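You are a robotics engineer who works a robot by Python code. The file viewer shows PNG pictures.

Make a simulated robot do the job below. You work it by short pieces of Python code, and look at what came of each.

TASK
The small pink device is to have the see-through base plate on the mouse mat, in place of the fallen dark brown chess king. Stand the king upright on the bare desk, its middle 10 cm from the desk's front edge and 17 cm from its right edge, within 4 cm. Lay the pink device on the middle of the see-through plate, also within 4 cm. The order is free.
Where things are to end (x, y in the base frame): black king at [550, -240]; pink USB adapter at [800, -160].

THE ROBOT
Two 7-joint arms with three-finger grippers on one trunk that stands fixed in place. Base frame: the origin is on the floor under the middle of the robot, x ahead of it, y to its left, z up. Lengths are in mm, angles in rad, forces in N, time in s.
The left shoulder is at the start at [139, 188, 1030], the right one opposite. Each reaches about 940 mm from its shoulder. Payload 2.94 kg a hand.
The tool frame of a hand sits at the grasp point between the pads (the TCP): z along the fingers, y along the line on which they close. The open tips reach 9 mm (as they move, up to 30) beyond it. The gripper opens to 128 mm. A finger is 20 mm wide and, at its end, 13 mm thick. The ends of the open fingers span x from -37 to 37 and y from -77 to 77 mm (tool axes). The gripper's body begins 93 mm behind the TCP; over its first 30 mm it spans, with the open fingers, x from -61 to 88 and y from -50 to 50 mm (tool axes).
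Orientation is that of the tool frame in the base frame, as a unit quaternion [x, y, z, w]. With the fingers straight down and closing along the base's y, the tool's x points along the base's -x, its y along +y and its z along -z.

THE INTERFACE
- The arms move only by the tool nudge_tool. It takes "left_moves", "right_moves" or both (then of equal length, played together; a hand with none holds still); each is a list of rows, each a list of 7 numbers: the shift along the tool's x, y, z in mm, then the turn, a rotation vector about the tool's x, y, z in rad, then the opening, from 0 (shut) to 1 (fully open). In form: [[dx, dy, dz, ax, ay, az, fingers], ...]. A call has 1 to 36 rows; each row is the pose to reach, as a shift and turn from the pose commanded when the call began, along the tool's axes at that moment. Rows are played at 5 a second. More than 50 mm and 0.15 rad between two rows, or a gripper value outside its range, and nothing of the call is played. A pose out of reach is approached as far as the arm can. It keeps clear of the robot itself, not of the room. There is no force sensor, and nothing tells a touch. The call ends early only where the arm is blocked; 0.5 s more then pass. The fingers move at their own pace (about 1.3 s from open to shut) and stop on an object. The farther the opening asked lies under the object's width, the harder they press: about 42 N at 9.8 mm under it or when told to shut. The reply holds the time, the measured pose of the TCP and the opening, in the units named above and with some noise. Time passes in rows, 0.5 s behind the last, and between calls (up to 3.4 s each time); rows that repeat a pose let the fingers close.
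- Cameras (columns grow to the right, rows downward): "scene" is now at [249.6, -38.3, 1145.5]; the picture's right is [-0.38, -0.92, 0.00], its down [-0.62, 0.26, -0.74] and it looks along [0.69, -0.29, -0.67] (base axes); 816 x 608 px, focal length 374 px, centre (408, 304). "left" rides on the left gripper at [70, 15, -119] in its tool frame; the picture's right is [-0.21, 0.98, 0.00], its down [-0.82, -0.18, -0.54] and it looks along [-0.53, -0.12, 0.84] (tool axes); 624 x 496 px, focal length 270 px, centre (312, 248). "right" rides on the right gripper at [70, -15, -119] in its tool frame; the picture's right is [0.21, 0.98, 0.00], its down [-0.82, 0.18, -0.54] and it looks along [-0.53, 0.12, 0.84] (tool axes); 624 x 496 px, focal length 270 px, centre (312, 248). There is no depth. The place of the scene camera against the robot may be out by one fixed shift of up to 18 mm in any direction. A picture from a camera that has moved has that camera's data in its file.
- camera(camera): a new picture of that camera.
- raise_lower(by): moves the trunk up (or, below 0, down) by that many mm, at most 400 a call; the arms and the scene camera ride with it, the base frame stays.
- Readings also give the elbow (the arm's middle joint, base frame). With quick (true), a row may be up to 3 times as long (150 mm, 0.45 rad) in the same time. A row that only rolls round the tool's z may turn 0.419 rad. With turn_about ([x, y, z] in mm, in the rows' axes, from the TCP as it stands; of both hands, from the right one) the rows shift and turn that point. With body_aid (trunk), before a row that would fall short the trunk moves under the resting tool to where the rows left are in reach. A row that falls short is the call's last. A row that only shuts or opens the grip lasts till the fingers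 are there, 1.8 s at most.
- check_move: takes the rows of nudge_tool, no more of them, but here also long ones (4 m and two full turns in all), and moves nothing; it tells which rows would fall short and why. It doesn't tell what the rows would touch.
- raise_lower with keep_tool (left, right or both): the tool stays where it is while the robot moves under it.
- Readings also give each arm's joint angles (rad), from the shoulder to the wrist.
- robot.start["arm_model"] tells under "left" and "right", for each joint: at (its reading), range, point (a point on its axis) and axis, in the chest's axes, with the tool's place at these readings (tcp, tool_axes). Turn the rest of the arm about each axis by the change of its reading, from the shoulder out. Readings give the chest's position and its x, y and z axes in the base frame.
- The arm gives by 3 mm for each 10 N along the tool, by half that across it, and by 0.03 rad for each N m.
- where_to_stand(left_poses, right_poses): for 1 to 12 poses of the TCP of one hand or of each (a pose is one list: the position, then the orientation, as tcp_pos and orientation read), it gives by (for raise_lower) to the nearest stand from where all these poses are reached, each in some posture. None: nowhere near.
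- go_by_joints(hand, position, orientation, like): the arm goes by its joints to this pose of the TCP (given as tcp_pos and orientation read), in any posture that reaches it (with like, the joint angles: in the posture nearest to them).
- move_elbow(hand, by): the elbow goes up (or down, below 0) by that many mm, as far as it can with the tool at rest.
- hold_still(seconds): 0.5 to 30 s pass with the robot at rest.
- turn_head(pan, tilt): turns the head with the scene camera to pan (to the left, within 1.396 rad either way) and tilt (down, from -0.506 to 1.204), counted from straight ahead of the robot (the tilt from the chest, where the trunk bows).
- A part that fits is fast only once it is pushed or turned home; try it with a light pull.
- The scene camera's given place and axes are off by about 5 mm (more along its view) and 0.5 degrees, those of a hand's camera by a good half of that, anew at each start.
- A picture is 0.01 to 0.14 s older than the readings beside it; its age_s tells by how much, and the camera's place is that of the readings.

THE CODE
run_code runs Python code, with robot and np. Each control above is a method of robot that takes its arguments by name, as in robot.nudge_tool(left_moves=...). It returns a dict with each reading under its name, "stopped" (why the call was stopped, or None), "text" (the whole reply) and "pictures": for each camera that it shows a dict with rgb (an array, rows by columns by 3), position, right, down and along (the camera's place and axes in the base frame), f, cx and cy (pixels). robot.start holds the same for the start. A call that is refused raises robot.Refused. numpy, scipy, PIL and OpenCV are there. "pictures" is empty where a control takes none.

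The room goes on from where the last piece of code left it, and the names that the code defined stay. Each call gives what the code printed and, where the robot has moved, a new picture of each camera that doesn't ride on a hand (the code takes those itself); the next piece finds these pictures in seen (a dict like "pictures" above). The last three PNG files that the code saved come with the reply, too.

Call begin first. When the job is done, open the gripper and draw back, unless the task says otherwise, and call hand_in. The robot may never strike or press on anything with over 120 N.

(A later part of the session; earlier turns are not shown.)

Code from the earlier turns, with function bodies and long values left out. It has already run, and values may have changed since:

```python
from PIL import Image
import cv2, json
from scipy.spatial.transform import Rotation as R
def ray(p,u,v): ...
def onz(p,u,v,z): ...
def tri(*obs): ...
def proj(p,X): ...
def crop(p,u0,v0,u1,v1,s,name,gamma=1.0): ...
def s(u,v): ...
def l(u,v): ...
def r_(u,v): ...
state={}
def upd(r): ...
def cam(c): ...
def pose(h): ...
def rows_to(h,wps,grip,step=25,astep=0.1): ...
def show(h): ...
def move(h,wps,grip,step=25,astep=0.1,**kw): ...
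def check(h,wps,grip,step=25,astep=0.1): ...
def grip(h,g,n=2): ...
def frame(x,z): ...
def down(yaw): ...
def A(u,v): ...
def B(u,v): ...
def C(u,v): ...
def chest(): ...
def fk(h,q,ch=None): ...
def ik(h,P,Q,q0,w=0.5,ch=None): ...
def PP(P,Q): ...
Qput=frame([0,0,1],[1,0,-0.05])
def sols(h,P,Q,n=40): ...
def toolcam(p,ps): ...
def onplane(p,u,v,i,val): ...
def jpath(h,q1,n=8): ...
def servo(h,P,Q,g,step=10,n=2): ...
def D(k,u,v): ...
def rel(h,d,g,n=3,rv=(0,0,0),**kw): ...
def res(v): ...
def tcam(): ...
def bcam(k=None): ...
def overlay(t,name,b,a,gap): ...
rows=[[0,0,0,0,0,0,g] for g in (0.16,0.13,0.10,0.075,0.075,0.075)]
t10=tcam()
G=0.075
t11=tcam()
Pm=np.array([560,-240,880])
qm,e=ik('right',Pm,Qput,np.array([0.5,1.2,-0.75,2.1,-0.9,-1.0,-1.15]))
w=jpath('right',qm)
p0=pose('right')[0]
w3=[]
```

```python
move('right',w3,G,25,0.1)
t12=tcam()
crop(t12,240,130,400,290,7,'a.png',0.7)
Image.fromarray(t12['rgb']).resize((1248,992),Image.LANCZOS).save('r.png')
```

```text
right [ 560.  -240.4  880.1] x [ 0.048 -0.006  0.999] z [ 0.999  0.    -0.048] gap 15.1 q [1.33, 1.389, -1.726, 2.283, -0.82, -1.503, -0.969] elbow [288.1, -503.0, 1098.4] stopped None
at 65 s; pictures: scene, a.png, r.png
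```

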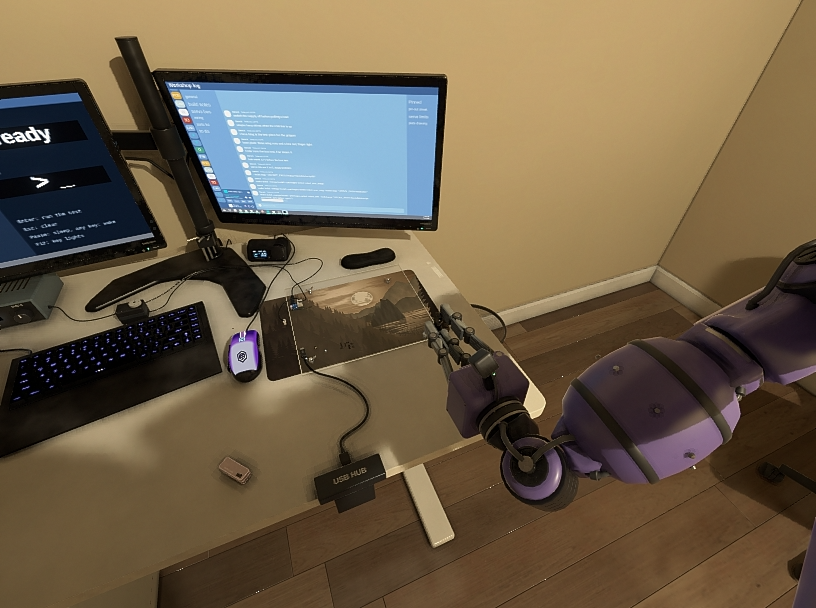

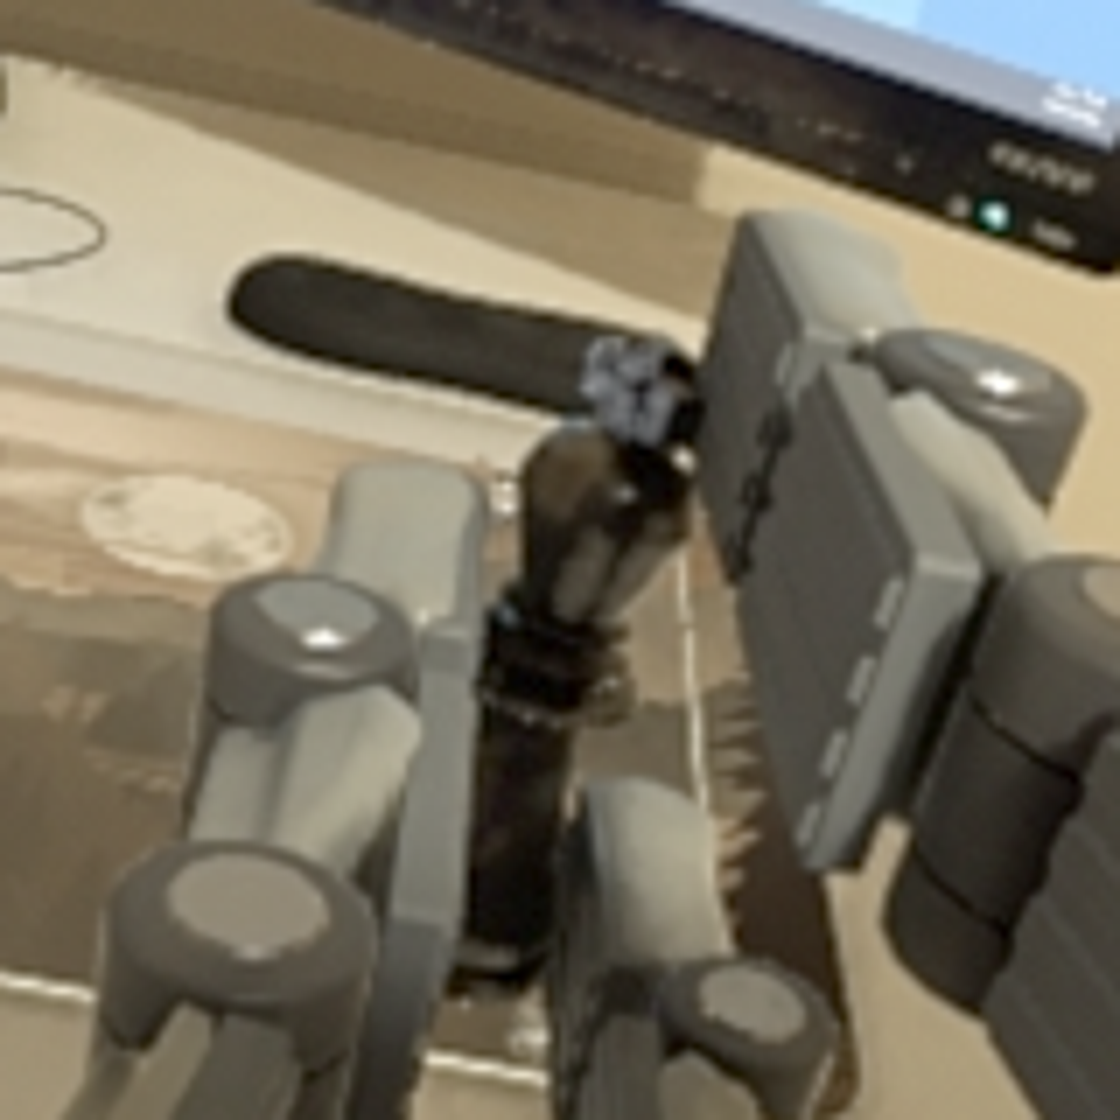

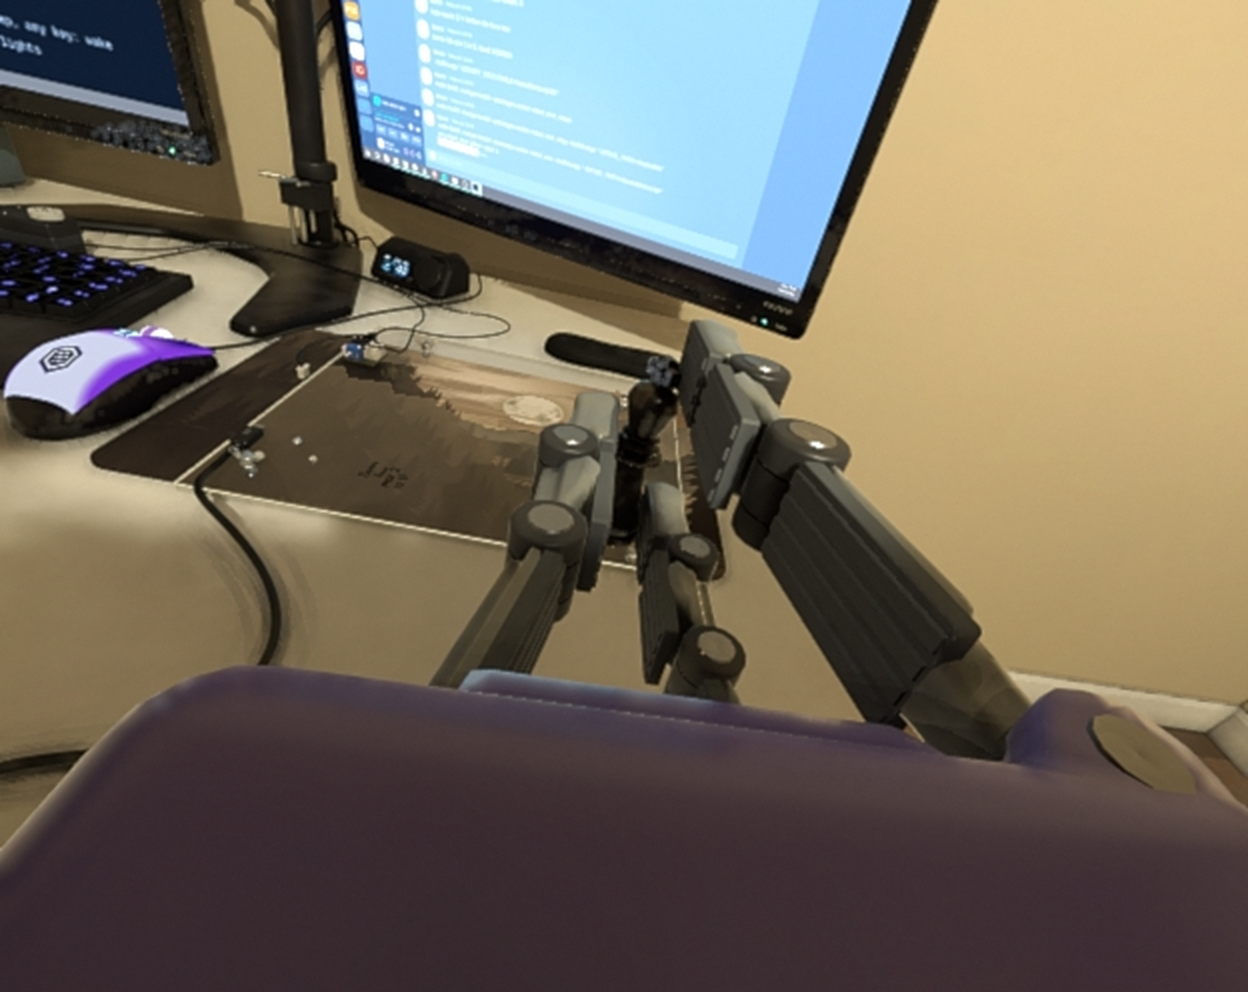

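```python
for n,(u,v),z in [('top',(648,355),24),('crown',(608,497),23.5),('collar',(553,680),22.5),('base',(470,925),21.3)]:
    print(n,onplane(*D(t12,u,v),2,z).round(1))
overlay(t12,'a.png',[-35.8,0,21.3],[1,0.08,0.045],15.1)
Ql=frame([-1,0,0],[0,-np.sin(np.radians(68)),-np.cos(np.radians(68))])
wl=[([590,0,950],frame([-1,0,0],[0,-0.7,-0.7])),([600,-110,830],Ql)]
check('left',wl,0.1,30,0.1)
ql,e=ik('left',np.array([600,-110,830]),Ql,np.array(state['left_joint angles']));print(ql.round(2),e,np.round(fk('left',ql)[2]))
```

```text
top [24.   1.7 24. ]
crown [11.8  1.5 23.5]
collar [-5.3  0.8 22.5]
base [-31.6  -1.   21.3]
every row is in reach
[ 1.25  0.74 -0.85  1.49 -1.12  0.76 -2.78] 0.012690856624487575 [[  78.  127. 1157.]
 [ 103.  196. 1159.]
 [ 175.  249. 1097.]
 [ 363.  349.  952.]
 [ 452.  284.  930.]
 [ 600.  111.  919.]
 [ 600.   60.  899.]]
at 65 s; pictures: scene, a.png
```

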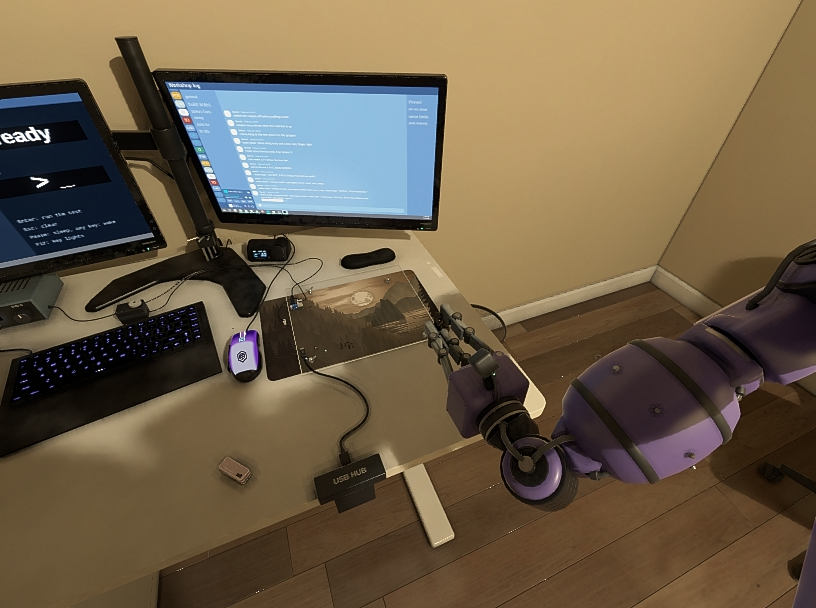

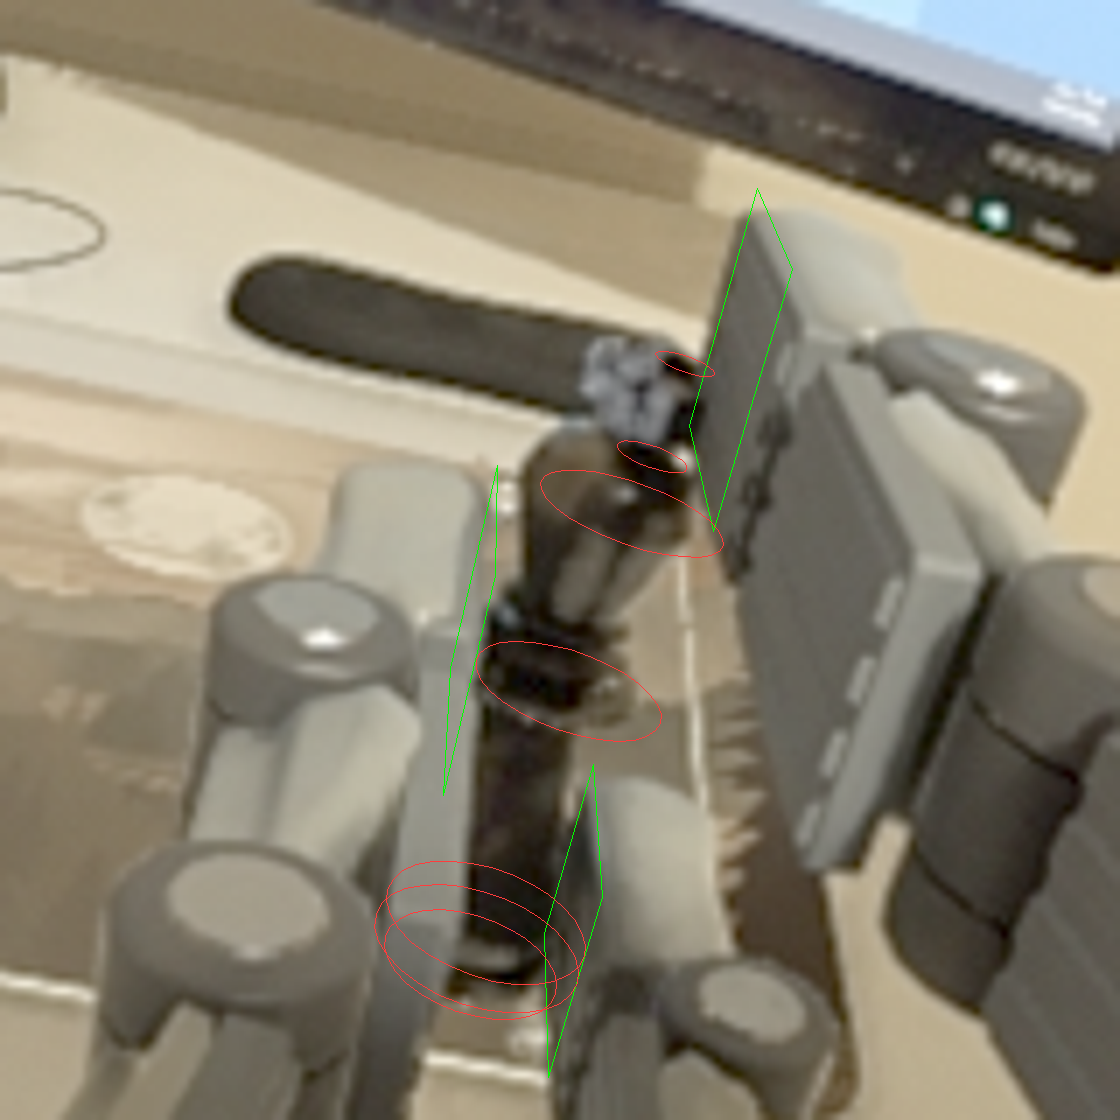

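```python
def Qking(u):
    u=np.array(u,float);u/=np.linalg.norm(u)
    zt=np.array([0,0,1.]);f=zt-u*(u@zt);f/=np.linalg.norm(f)
    return R.from_matrix(np.array([f,np.cross(u,f),u]))
Qp=Qking([1,0.06,-0.02]);print(Qp.as_matrix().round(3))
move('right',[([522,-240,835],Qp)],G,15,0.05)
move('left',[([590,0,950],frame([-1,0,0],[0,-0.7,-0.7])),([600,-100,840],Ql)],0.1,25,0.1)
l1=cam('left')
Image.fromarray(l1['rgb']).resize((1248,992),Image.LANCZOS).save('l.png')
```

```text
[[ 0.02   0.001  1.   ]
 [ 0.06  -0.998 -0.   ]
 [ 0.998  0.06  -0.02 ]]
right [ 522.7 -241.5  835. ] x [0.016 0.068 0.998] z [ 1.    -0.001 -0.016] gap 15.1 q [1.237, 1.299, -1.799, 2.211, -0.965, -1.62, -0.998] elbow [286.9, -494.8, 1062.2] stopped None
left [602.1 -97.8 838.6] x [-1.    -0.008 -0.004] z [ 0.009 -0.925 -0.38 ] gap 12.9 q [1.347, 0.845, -1.021, 1.517, -0.911, 0.66, -2.875] elbow [376.3, 365.7, 990.3] stopped None
at 71 s; pictures: scene, l.png
```

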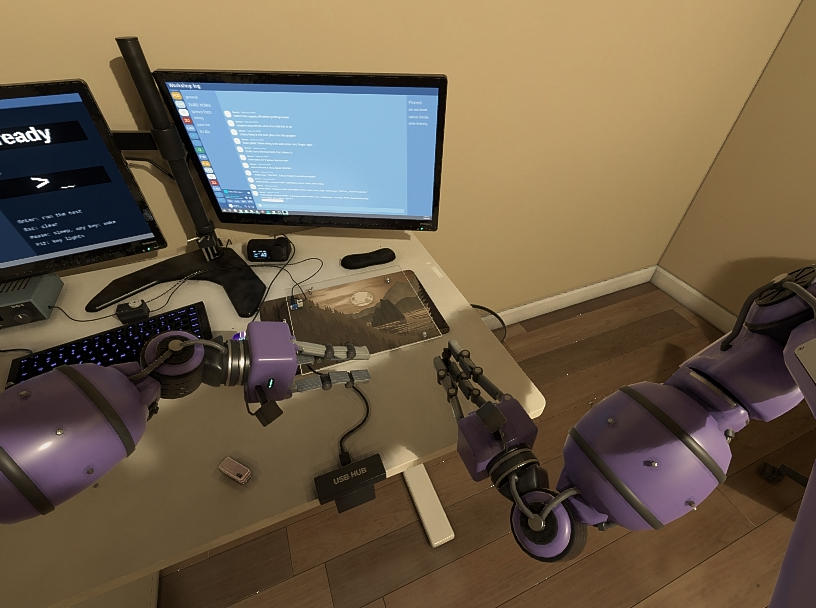

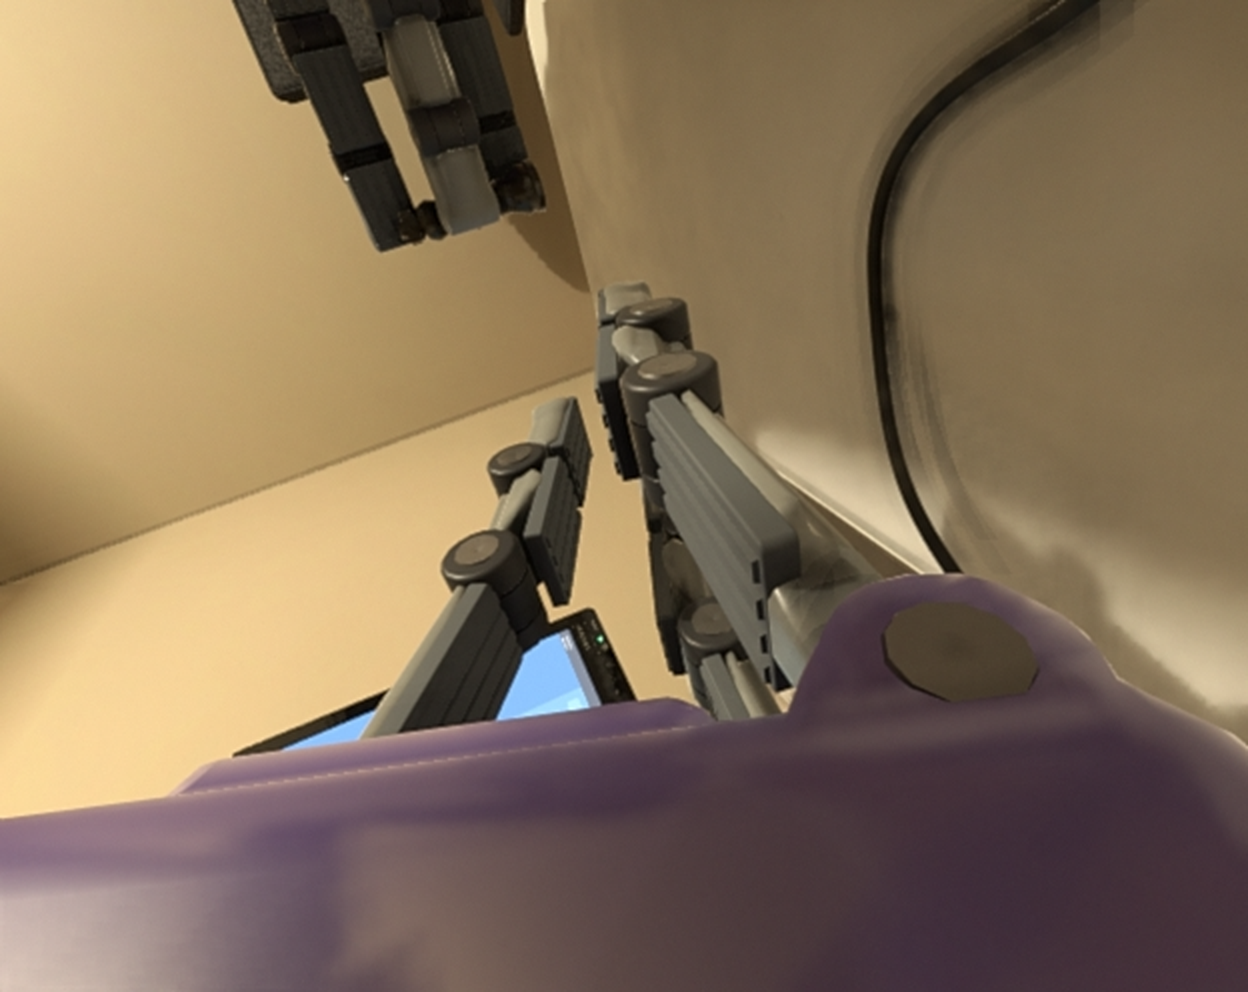

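```python
def virt(p,target,f,W,H,name,gamma=0.6,up=(0,0,1),al=None):
    c=np.array(p['position']);a=np.array(target,float)-c if al is None else np.array(al,float);a/=np.linalg.norm(a)
    r=np.cross(a,up);r/=np.linalg.norm(r);d=np.cross(a,r)
    t=np.array(target,float)-c;cx=W/2-f*(t@r)/(t@a);cy=H/2-f*(t@d)/(t@a)
    U,V=np.meshgrid(np.arange(W),np.arange(H));Dd=a+((U-cx)/f)[...,None]*r+((V-cy)/f)[...,None]*d
    z=Dd@p['along'];mx=p['cx']+p['f']*(Dd@p['right'])/z;my=p['cy']+p['f']*(Dd@p['down'])/z
    im=cv2.remap(p['rgb'],mx.astype('f'),my.astype('f'),cv2.INTER_CUBIC)
    im=((im/255.)**gamma*255).astype(np.uint8);Image.fromarray(im).save(name)
    return dict(position=c,along=a,right=r,down=d,f=f,cx=cx,cy=cy,rgb=im)
move('left',[([555,-95,835],Ql)],0.1,15,0.1)
l2=cam('left')
v2=virt(l2,[490,-240,800],1500,1400,1000,'l.png',al=[0,-1,0])
pr,Qr=pose('right')
for X in [(-37,0,30),(37,0,30),(-61,-50,-93),(-35.8,-1,21)]: print(X,proj(v2,pr+Qr.apply(X)).round())
print(proj(v2,[450,-190,740]),proj(v2,[450,-300,740]))
```

```text
left [555.5 -94.7 835.9] x [-1.     0.003  0.001] z [-0.003 -0.928 -0.373] gap 12.9 q [1.288, 0.906, -1.04, 1.679, -0.956, 0.576, -2.827] elbow [358.9, 390.5, 992.1] stopped None
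(-37, 0, 30) [349. 507.]
(37, 0, 30) [335.  89.]
(-61, -50, -93) [1121.  773.]
(-35.8, -1, 21) [399. 502.]
[ 980.27455467 1019.14800893] [890.13857557 707.32624342]
at 72 s; pictures: scene, l.png
```

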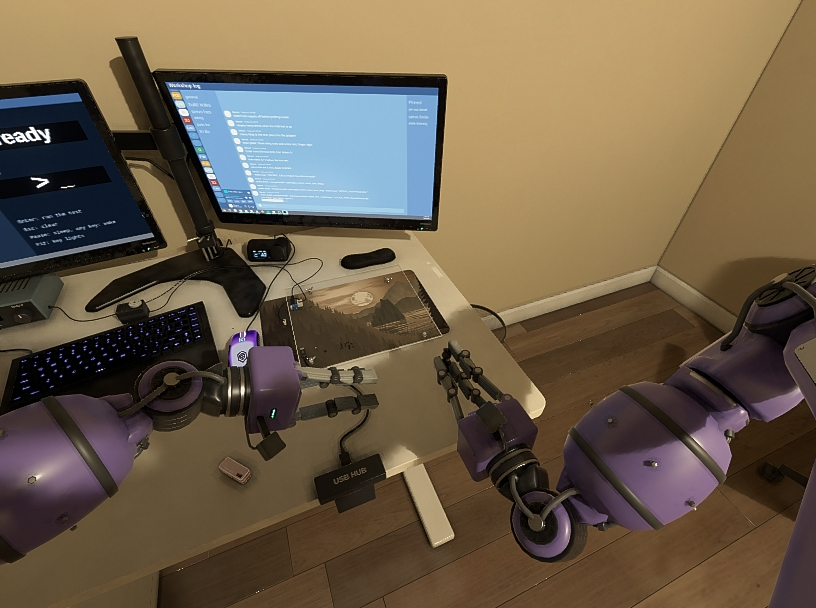

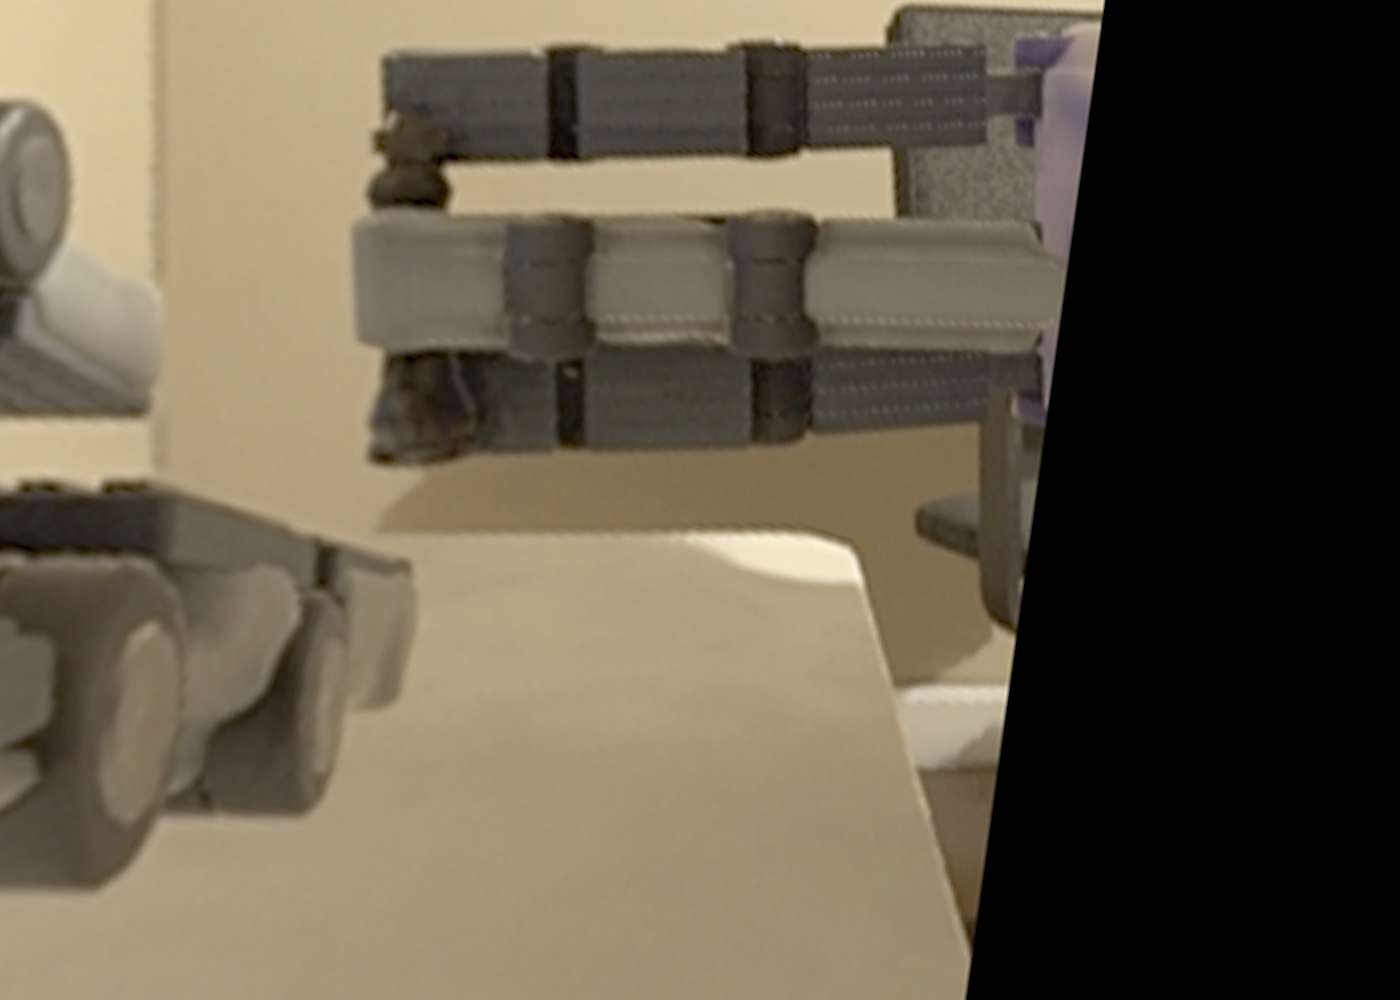

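```python
move('left',[([585,-95,818],Ql)],0.1,15,0.1)
Qp=Qking([1,0.06,-0.01])
move('right',[([526,-240,789],Qp)],G,8,0.05)
l3=cam('left')
v3=virt(l3,[510,-240,770],1800,1400,900,'l.png',al=[0,-1,0])
t13=tcam();crop(t13,240,130,400,290,7,'a.png',0.7)
```

```text
left [584.6 -96.4 818.2] x [-1.     0.003 -0.002] z [-0.002 -0.929 -0.371] gap 12.9 q [1.264, 0.819, -0.962, 1.529, -0.97, 0.682, -2.887] elbow [361.7, 371.4, 969.3] stopped None
right [ 525.2 -237.6  788.6] x [0.01  0.059 0.998] z [ 1.   -0.   -0.01] gap 15.1 q [1.182, 1.203, -1.794, 2.066, -0.997, -1.621, -0.937] elbow [289.8, -479.8, 1026.3] stopped None
at 75 s; pictures: scene, l.png, a.png
```

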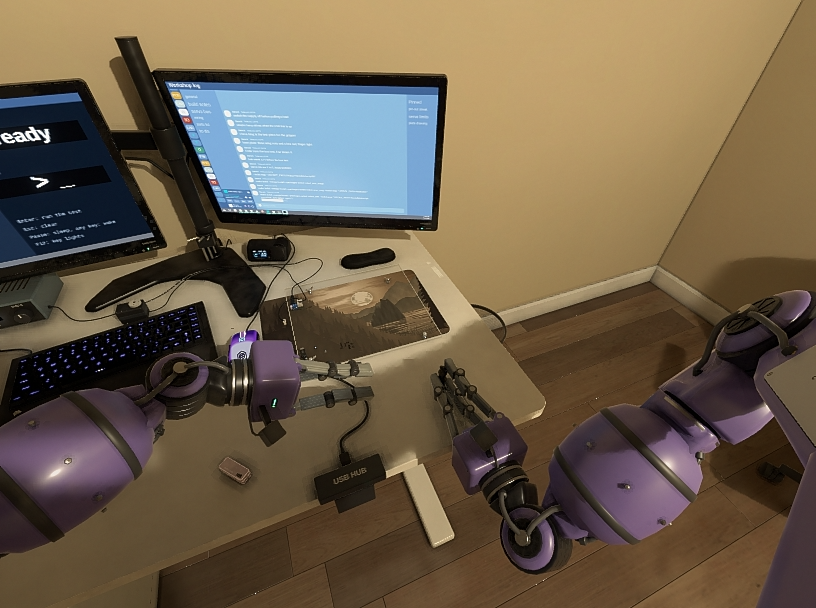

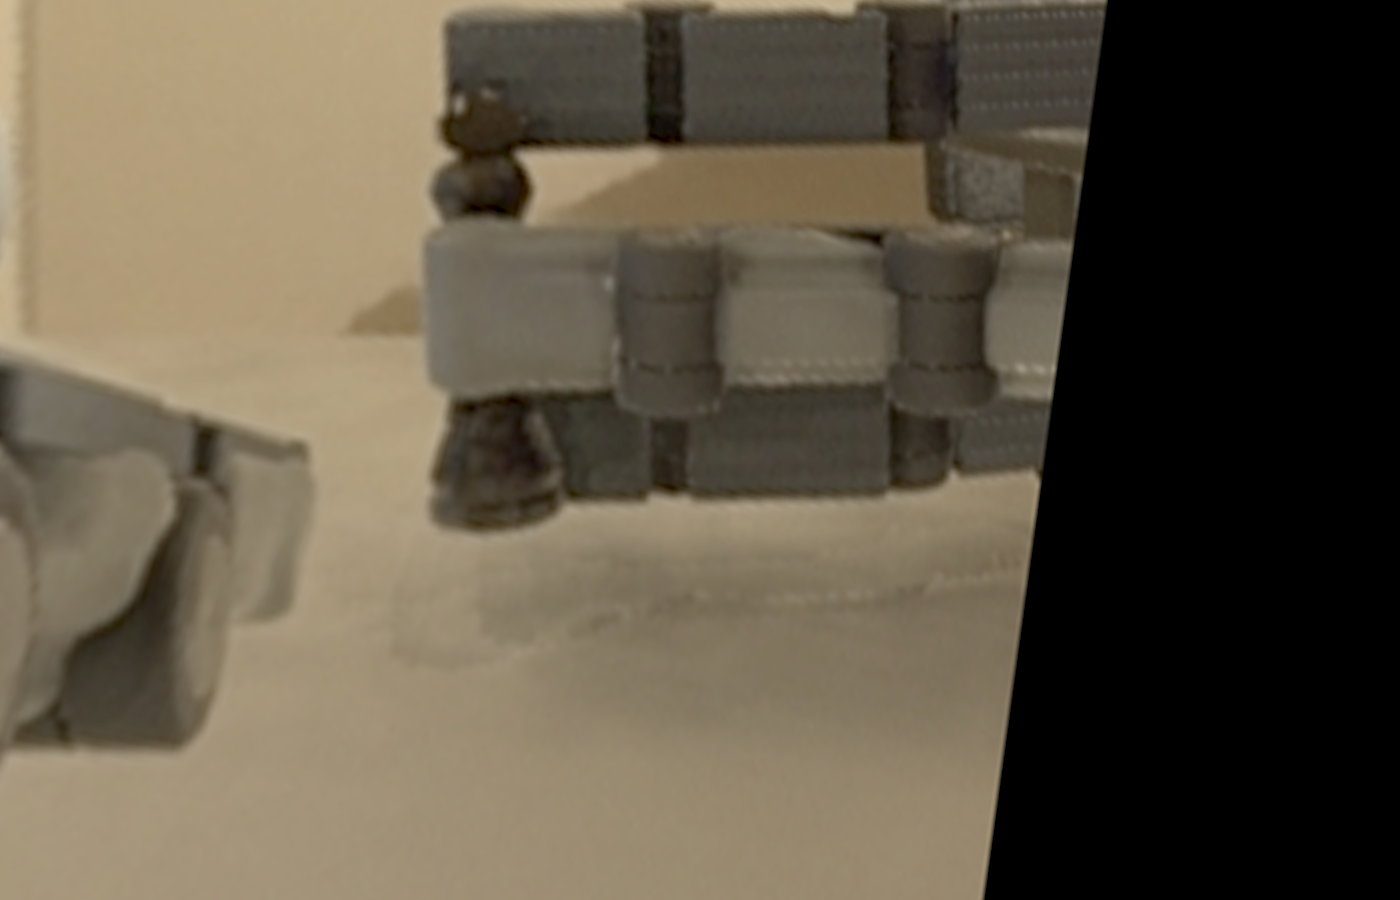

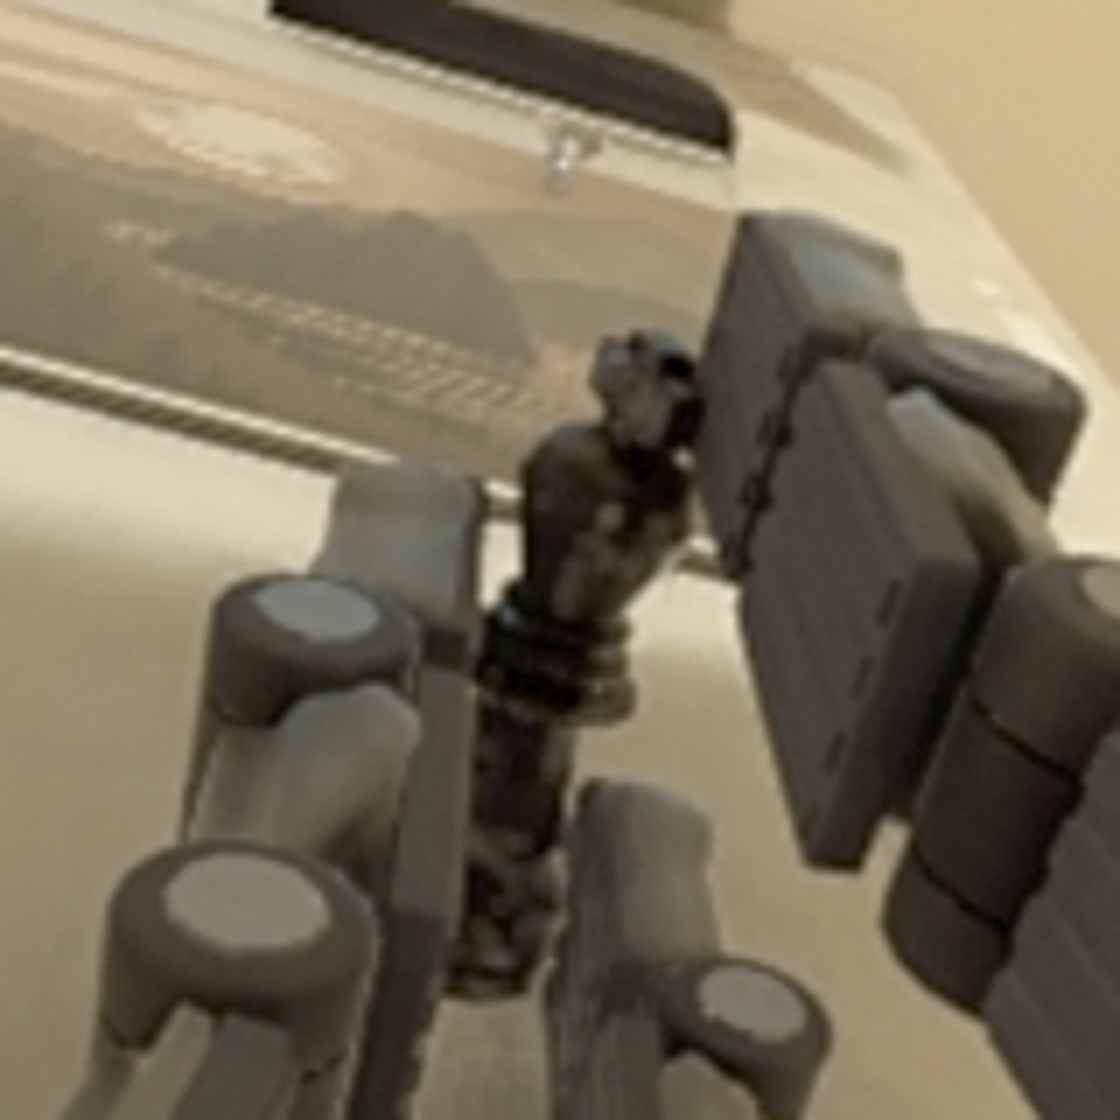

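```python
dn=pose('right')[1].inv().apply([0,0,-1.])
z0=pose('right')[0][2];zc=z0
for i in range(5):
    rel('right',dn*2.5,G,2);zc-=2.5
    z=pose('right')[0][2];print('   cmd',round(zc,1),'lag',round(z-zc,1))
    if z-zc>1.8: break
l4=cam('left')
v4=virt(l4,[510,-240,770],1800,1400,900,'l.png',al=[0,-1,0])
```

```text
right [ 525.4 -236.5  786.6] x [0.011 0.061 0.998] z [ 1.    -0.005 -0.011] gap 15.1 q [1.18, 1.199, -1.794, 2.058, -0.997, -1.62, -0.934] elbow [290.6, -480.2, 1025.6] stopped None
   cmd 786.1 lag 0.5
right [ 525.3 -238.2  784.9] x [0.01  0.061 0.998] z [ 1.    -0.002 -0.01 ] gap 15.1 q [1.176, 1.196, -1.794, 2.049, -0.998, -1.618, -0.93] elbow [287.9, -477.4, 1025.9] stopped None
   cmd 783.6 lag 1.3
right [ 526.7 -237.3  781.6] x [0.011 0.059 0.998] z [ 1.    -0.003 -0.011] gap 15.1 q [1.189, 1.187, -1.813, 2.039, -0.993, -1.627, -0.918] elbow [293.9, -476.0, 1023.6] stopped None
   cmd 781.1 lag 0.5
right [ 526.3 -237.9  779.4] x [0.011 0.062 0.998] z [ 1.    -0.003 -0.011] gap 15.1 q [1.185, 1.182, -1.813, 2.032, -0.995, -1.627, -0.916] elbow [289.7, -476.2, 1020.9] stopped None
   cmd 778.6 lag 0.8
right [ 525.1 -237.7  776.9] x [0.01  0.061 0.998] z [ 1.     0.001 -0.01 ] gap 15.1 q [1.182, 1.176, -1.812, 2.023, -0.997, -1.627, -0.913] elbow [293.7, -473.6, 1020.9] stopped None
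   cmd 776.1 lag 0.8
at 78 s; pictures: scene, l.png
```

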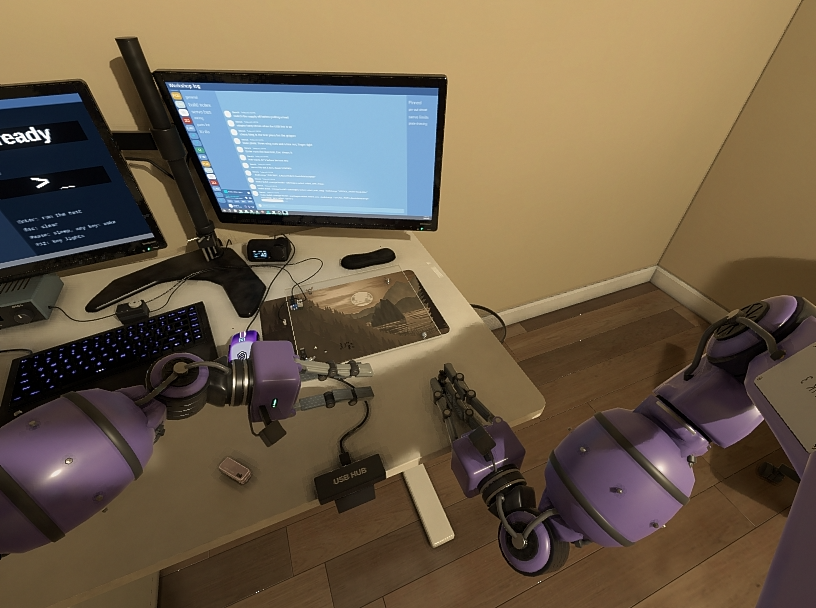

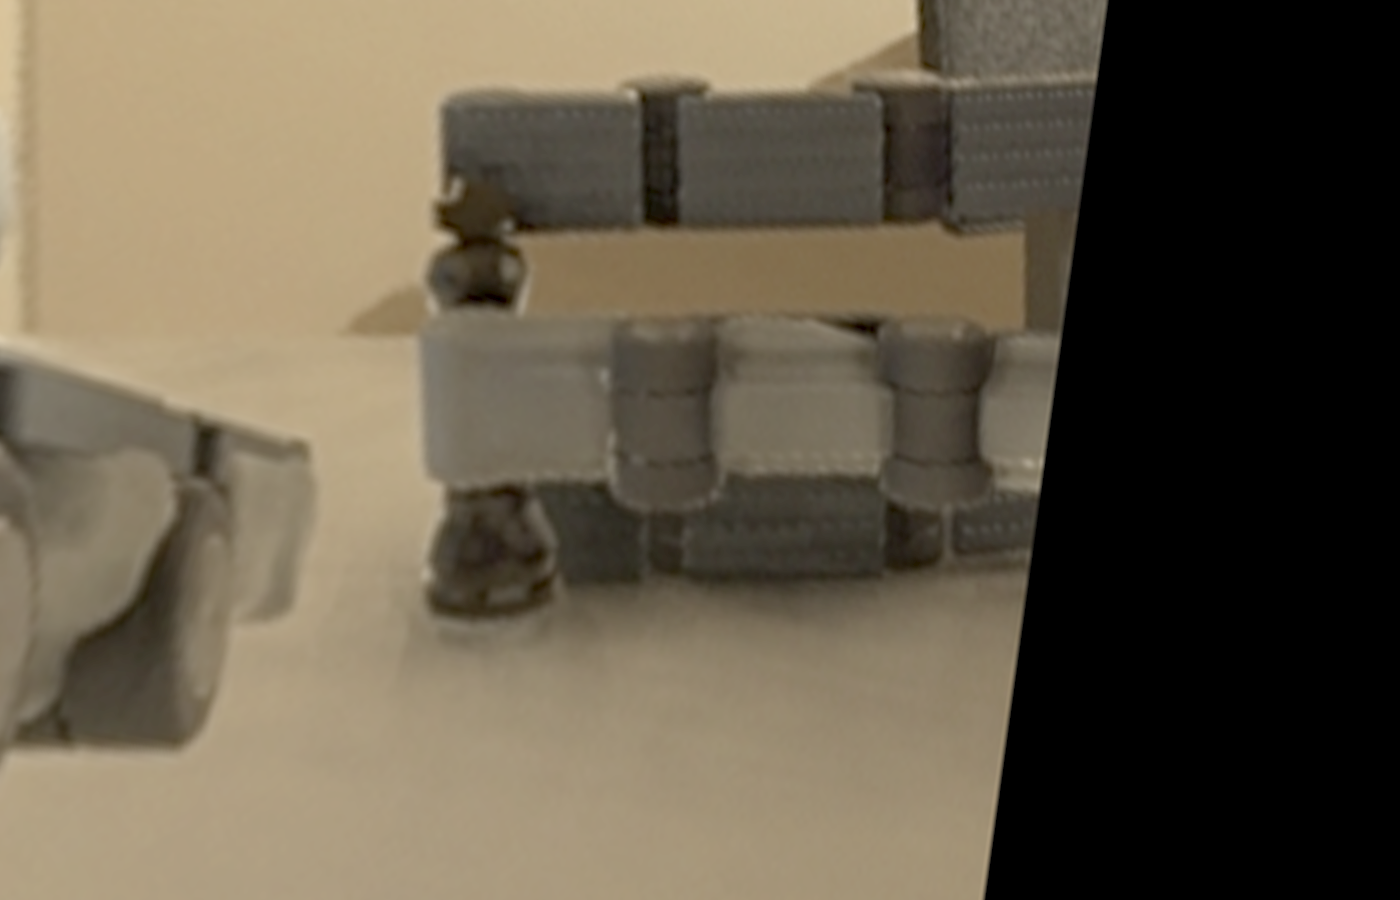

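```python
for i in range(4):
    rel('right',dn*1.5,G,2);zc-=1.5
    z=pose('right')[0][2];print('   cmd',round(zc,1),'lag',round(z-zc,1))
    if z-zc>1.9: break
l4=cam('left')
v4=virt(l4,[510,-240,770],1800,1400,900,'l.png',al=[0,-1,0])
t14=tcam();crop(t14,240,130,400,290,7,'a.png',0.7)
```

```text
right [ 525.1 -237.7  776.8] x [0.007 0.062 0.998] z [ 1.    -0.003 -0.007] gap 15.1 q [1.18, 1.175, -1.812, 2.019, -1.0, -1.628, -0.913] elbow [293.7, -473.6, 1020.9] stopped None
   cmd 774.6 lag 2.2
at 78 s; pictures: scene, l.png, a.png
```

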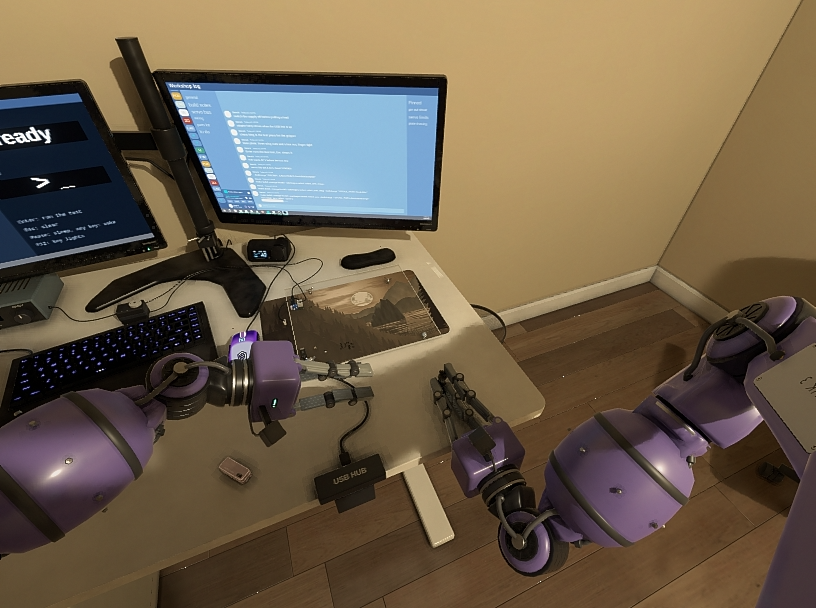

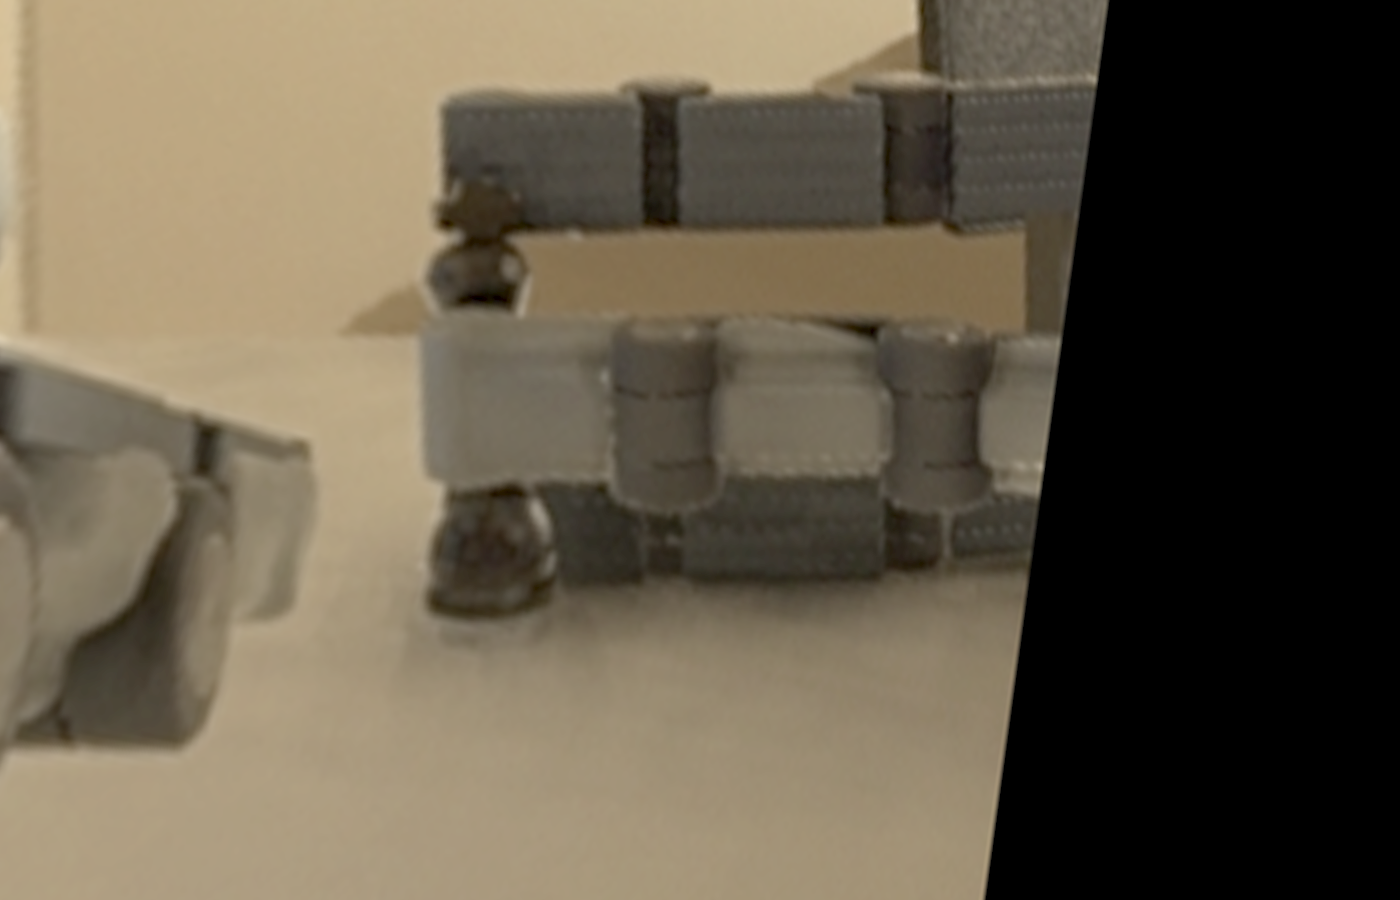

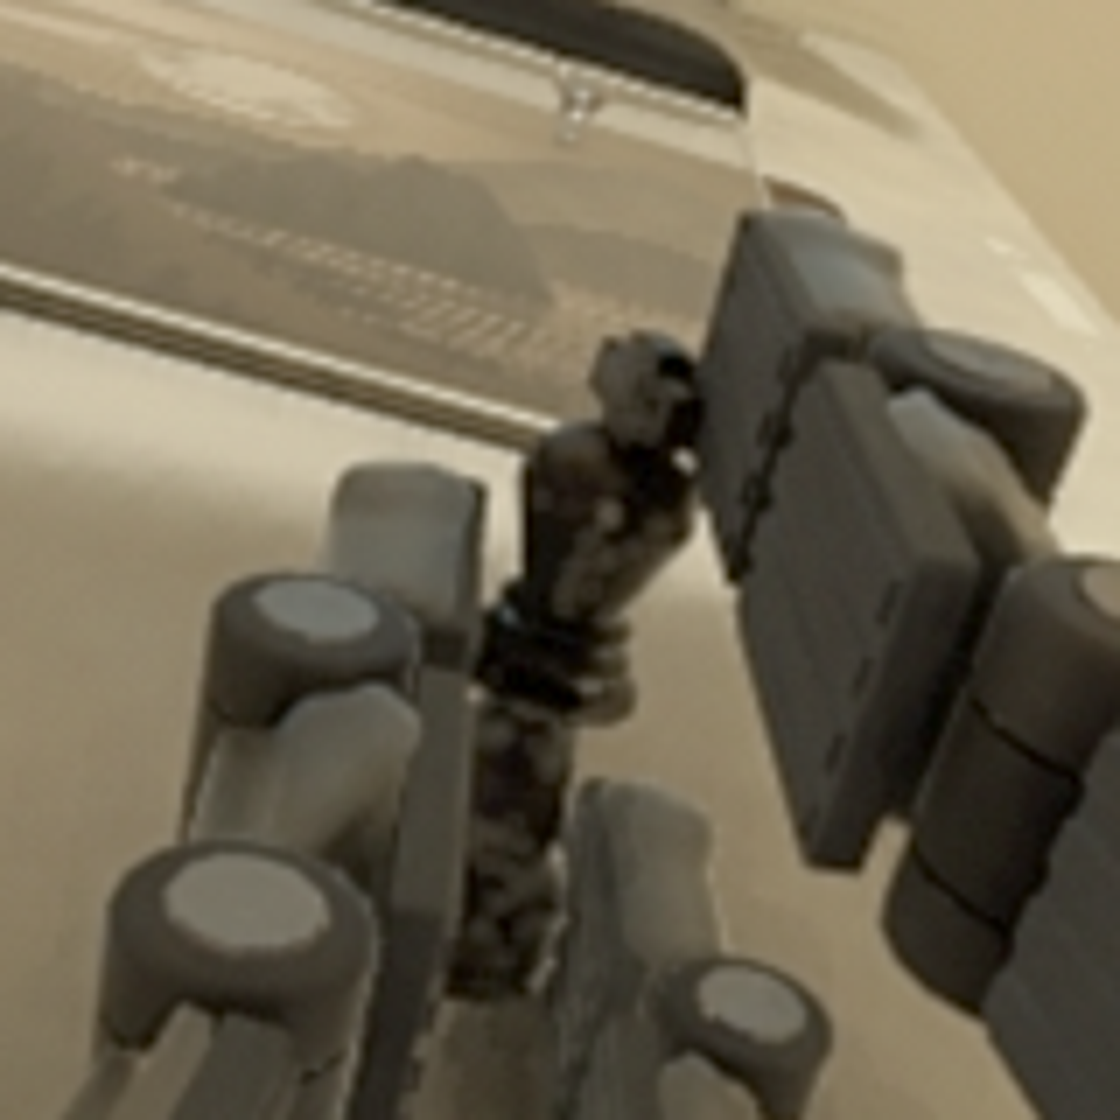

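```python
rel('right',-dn*0.8,G,2)
rows=[[0,0,0,0,0,0,g] for g in (0.105,0.135,0.135,0.165,0.165,0.2,0.25,0.25)]
upd(robot.nudge_tool(right_moves=rows));show('right')
upd(robot.hold_still(seconds=1))
l4=cam('left')
v4=virt(l4,[510,-240,770],1800,1400,900,'l.png',al=[0,-1,0])
t14=tcam();crop(t14,240,130,400,290,7,'a.png',0.7)
```

```text
right [ 525.1 -237.7  776.8] x [0.007 0.062 0.998] z [ 1.    -0.003 -0.007] gap 15.1 q [1.18, 1.175, -1.812, 2.021, -1.0, -1.628, -0.913] elbow [293.7, -473.6, 1020.9] stopped None
right [ 525.  -237.4  776. ] x [0.008 0.055 0.998] z [ 1.     0.001 -0.009] gap 32.0 q [1.178, 1.175, -1.81, 2.019, -1.002, -1.627, -0.909] elbow [292.6, -474.6, 1019.8] stopped None
at 82 s; pictures: scene, l.png, a.png
```

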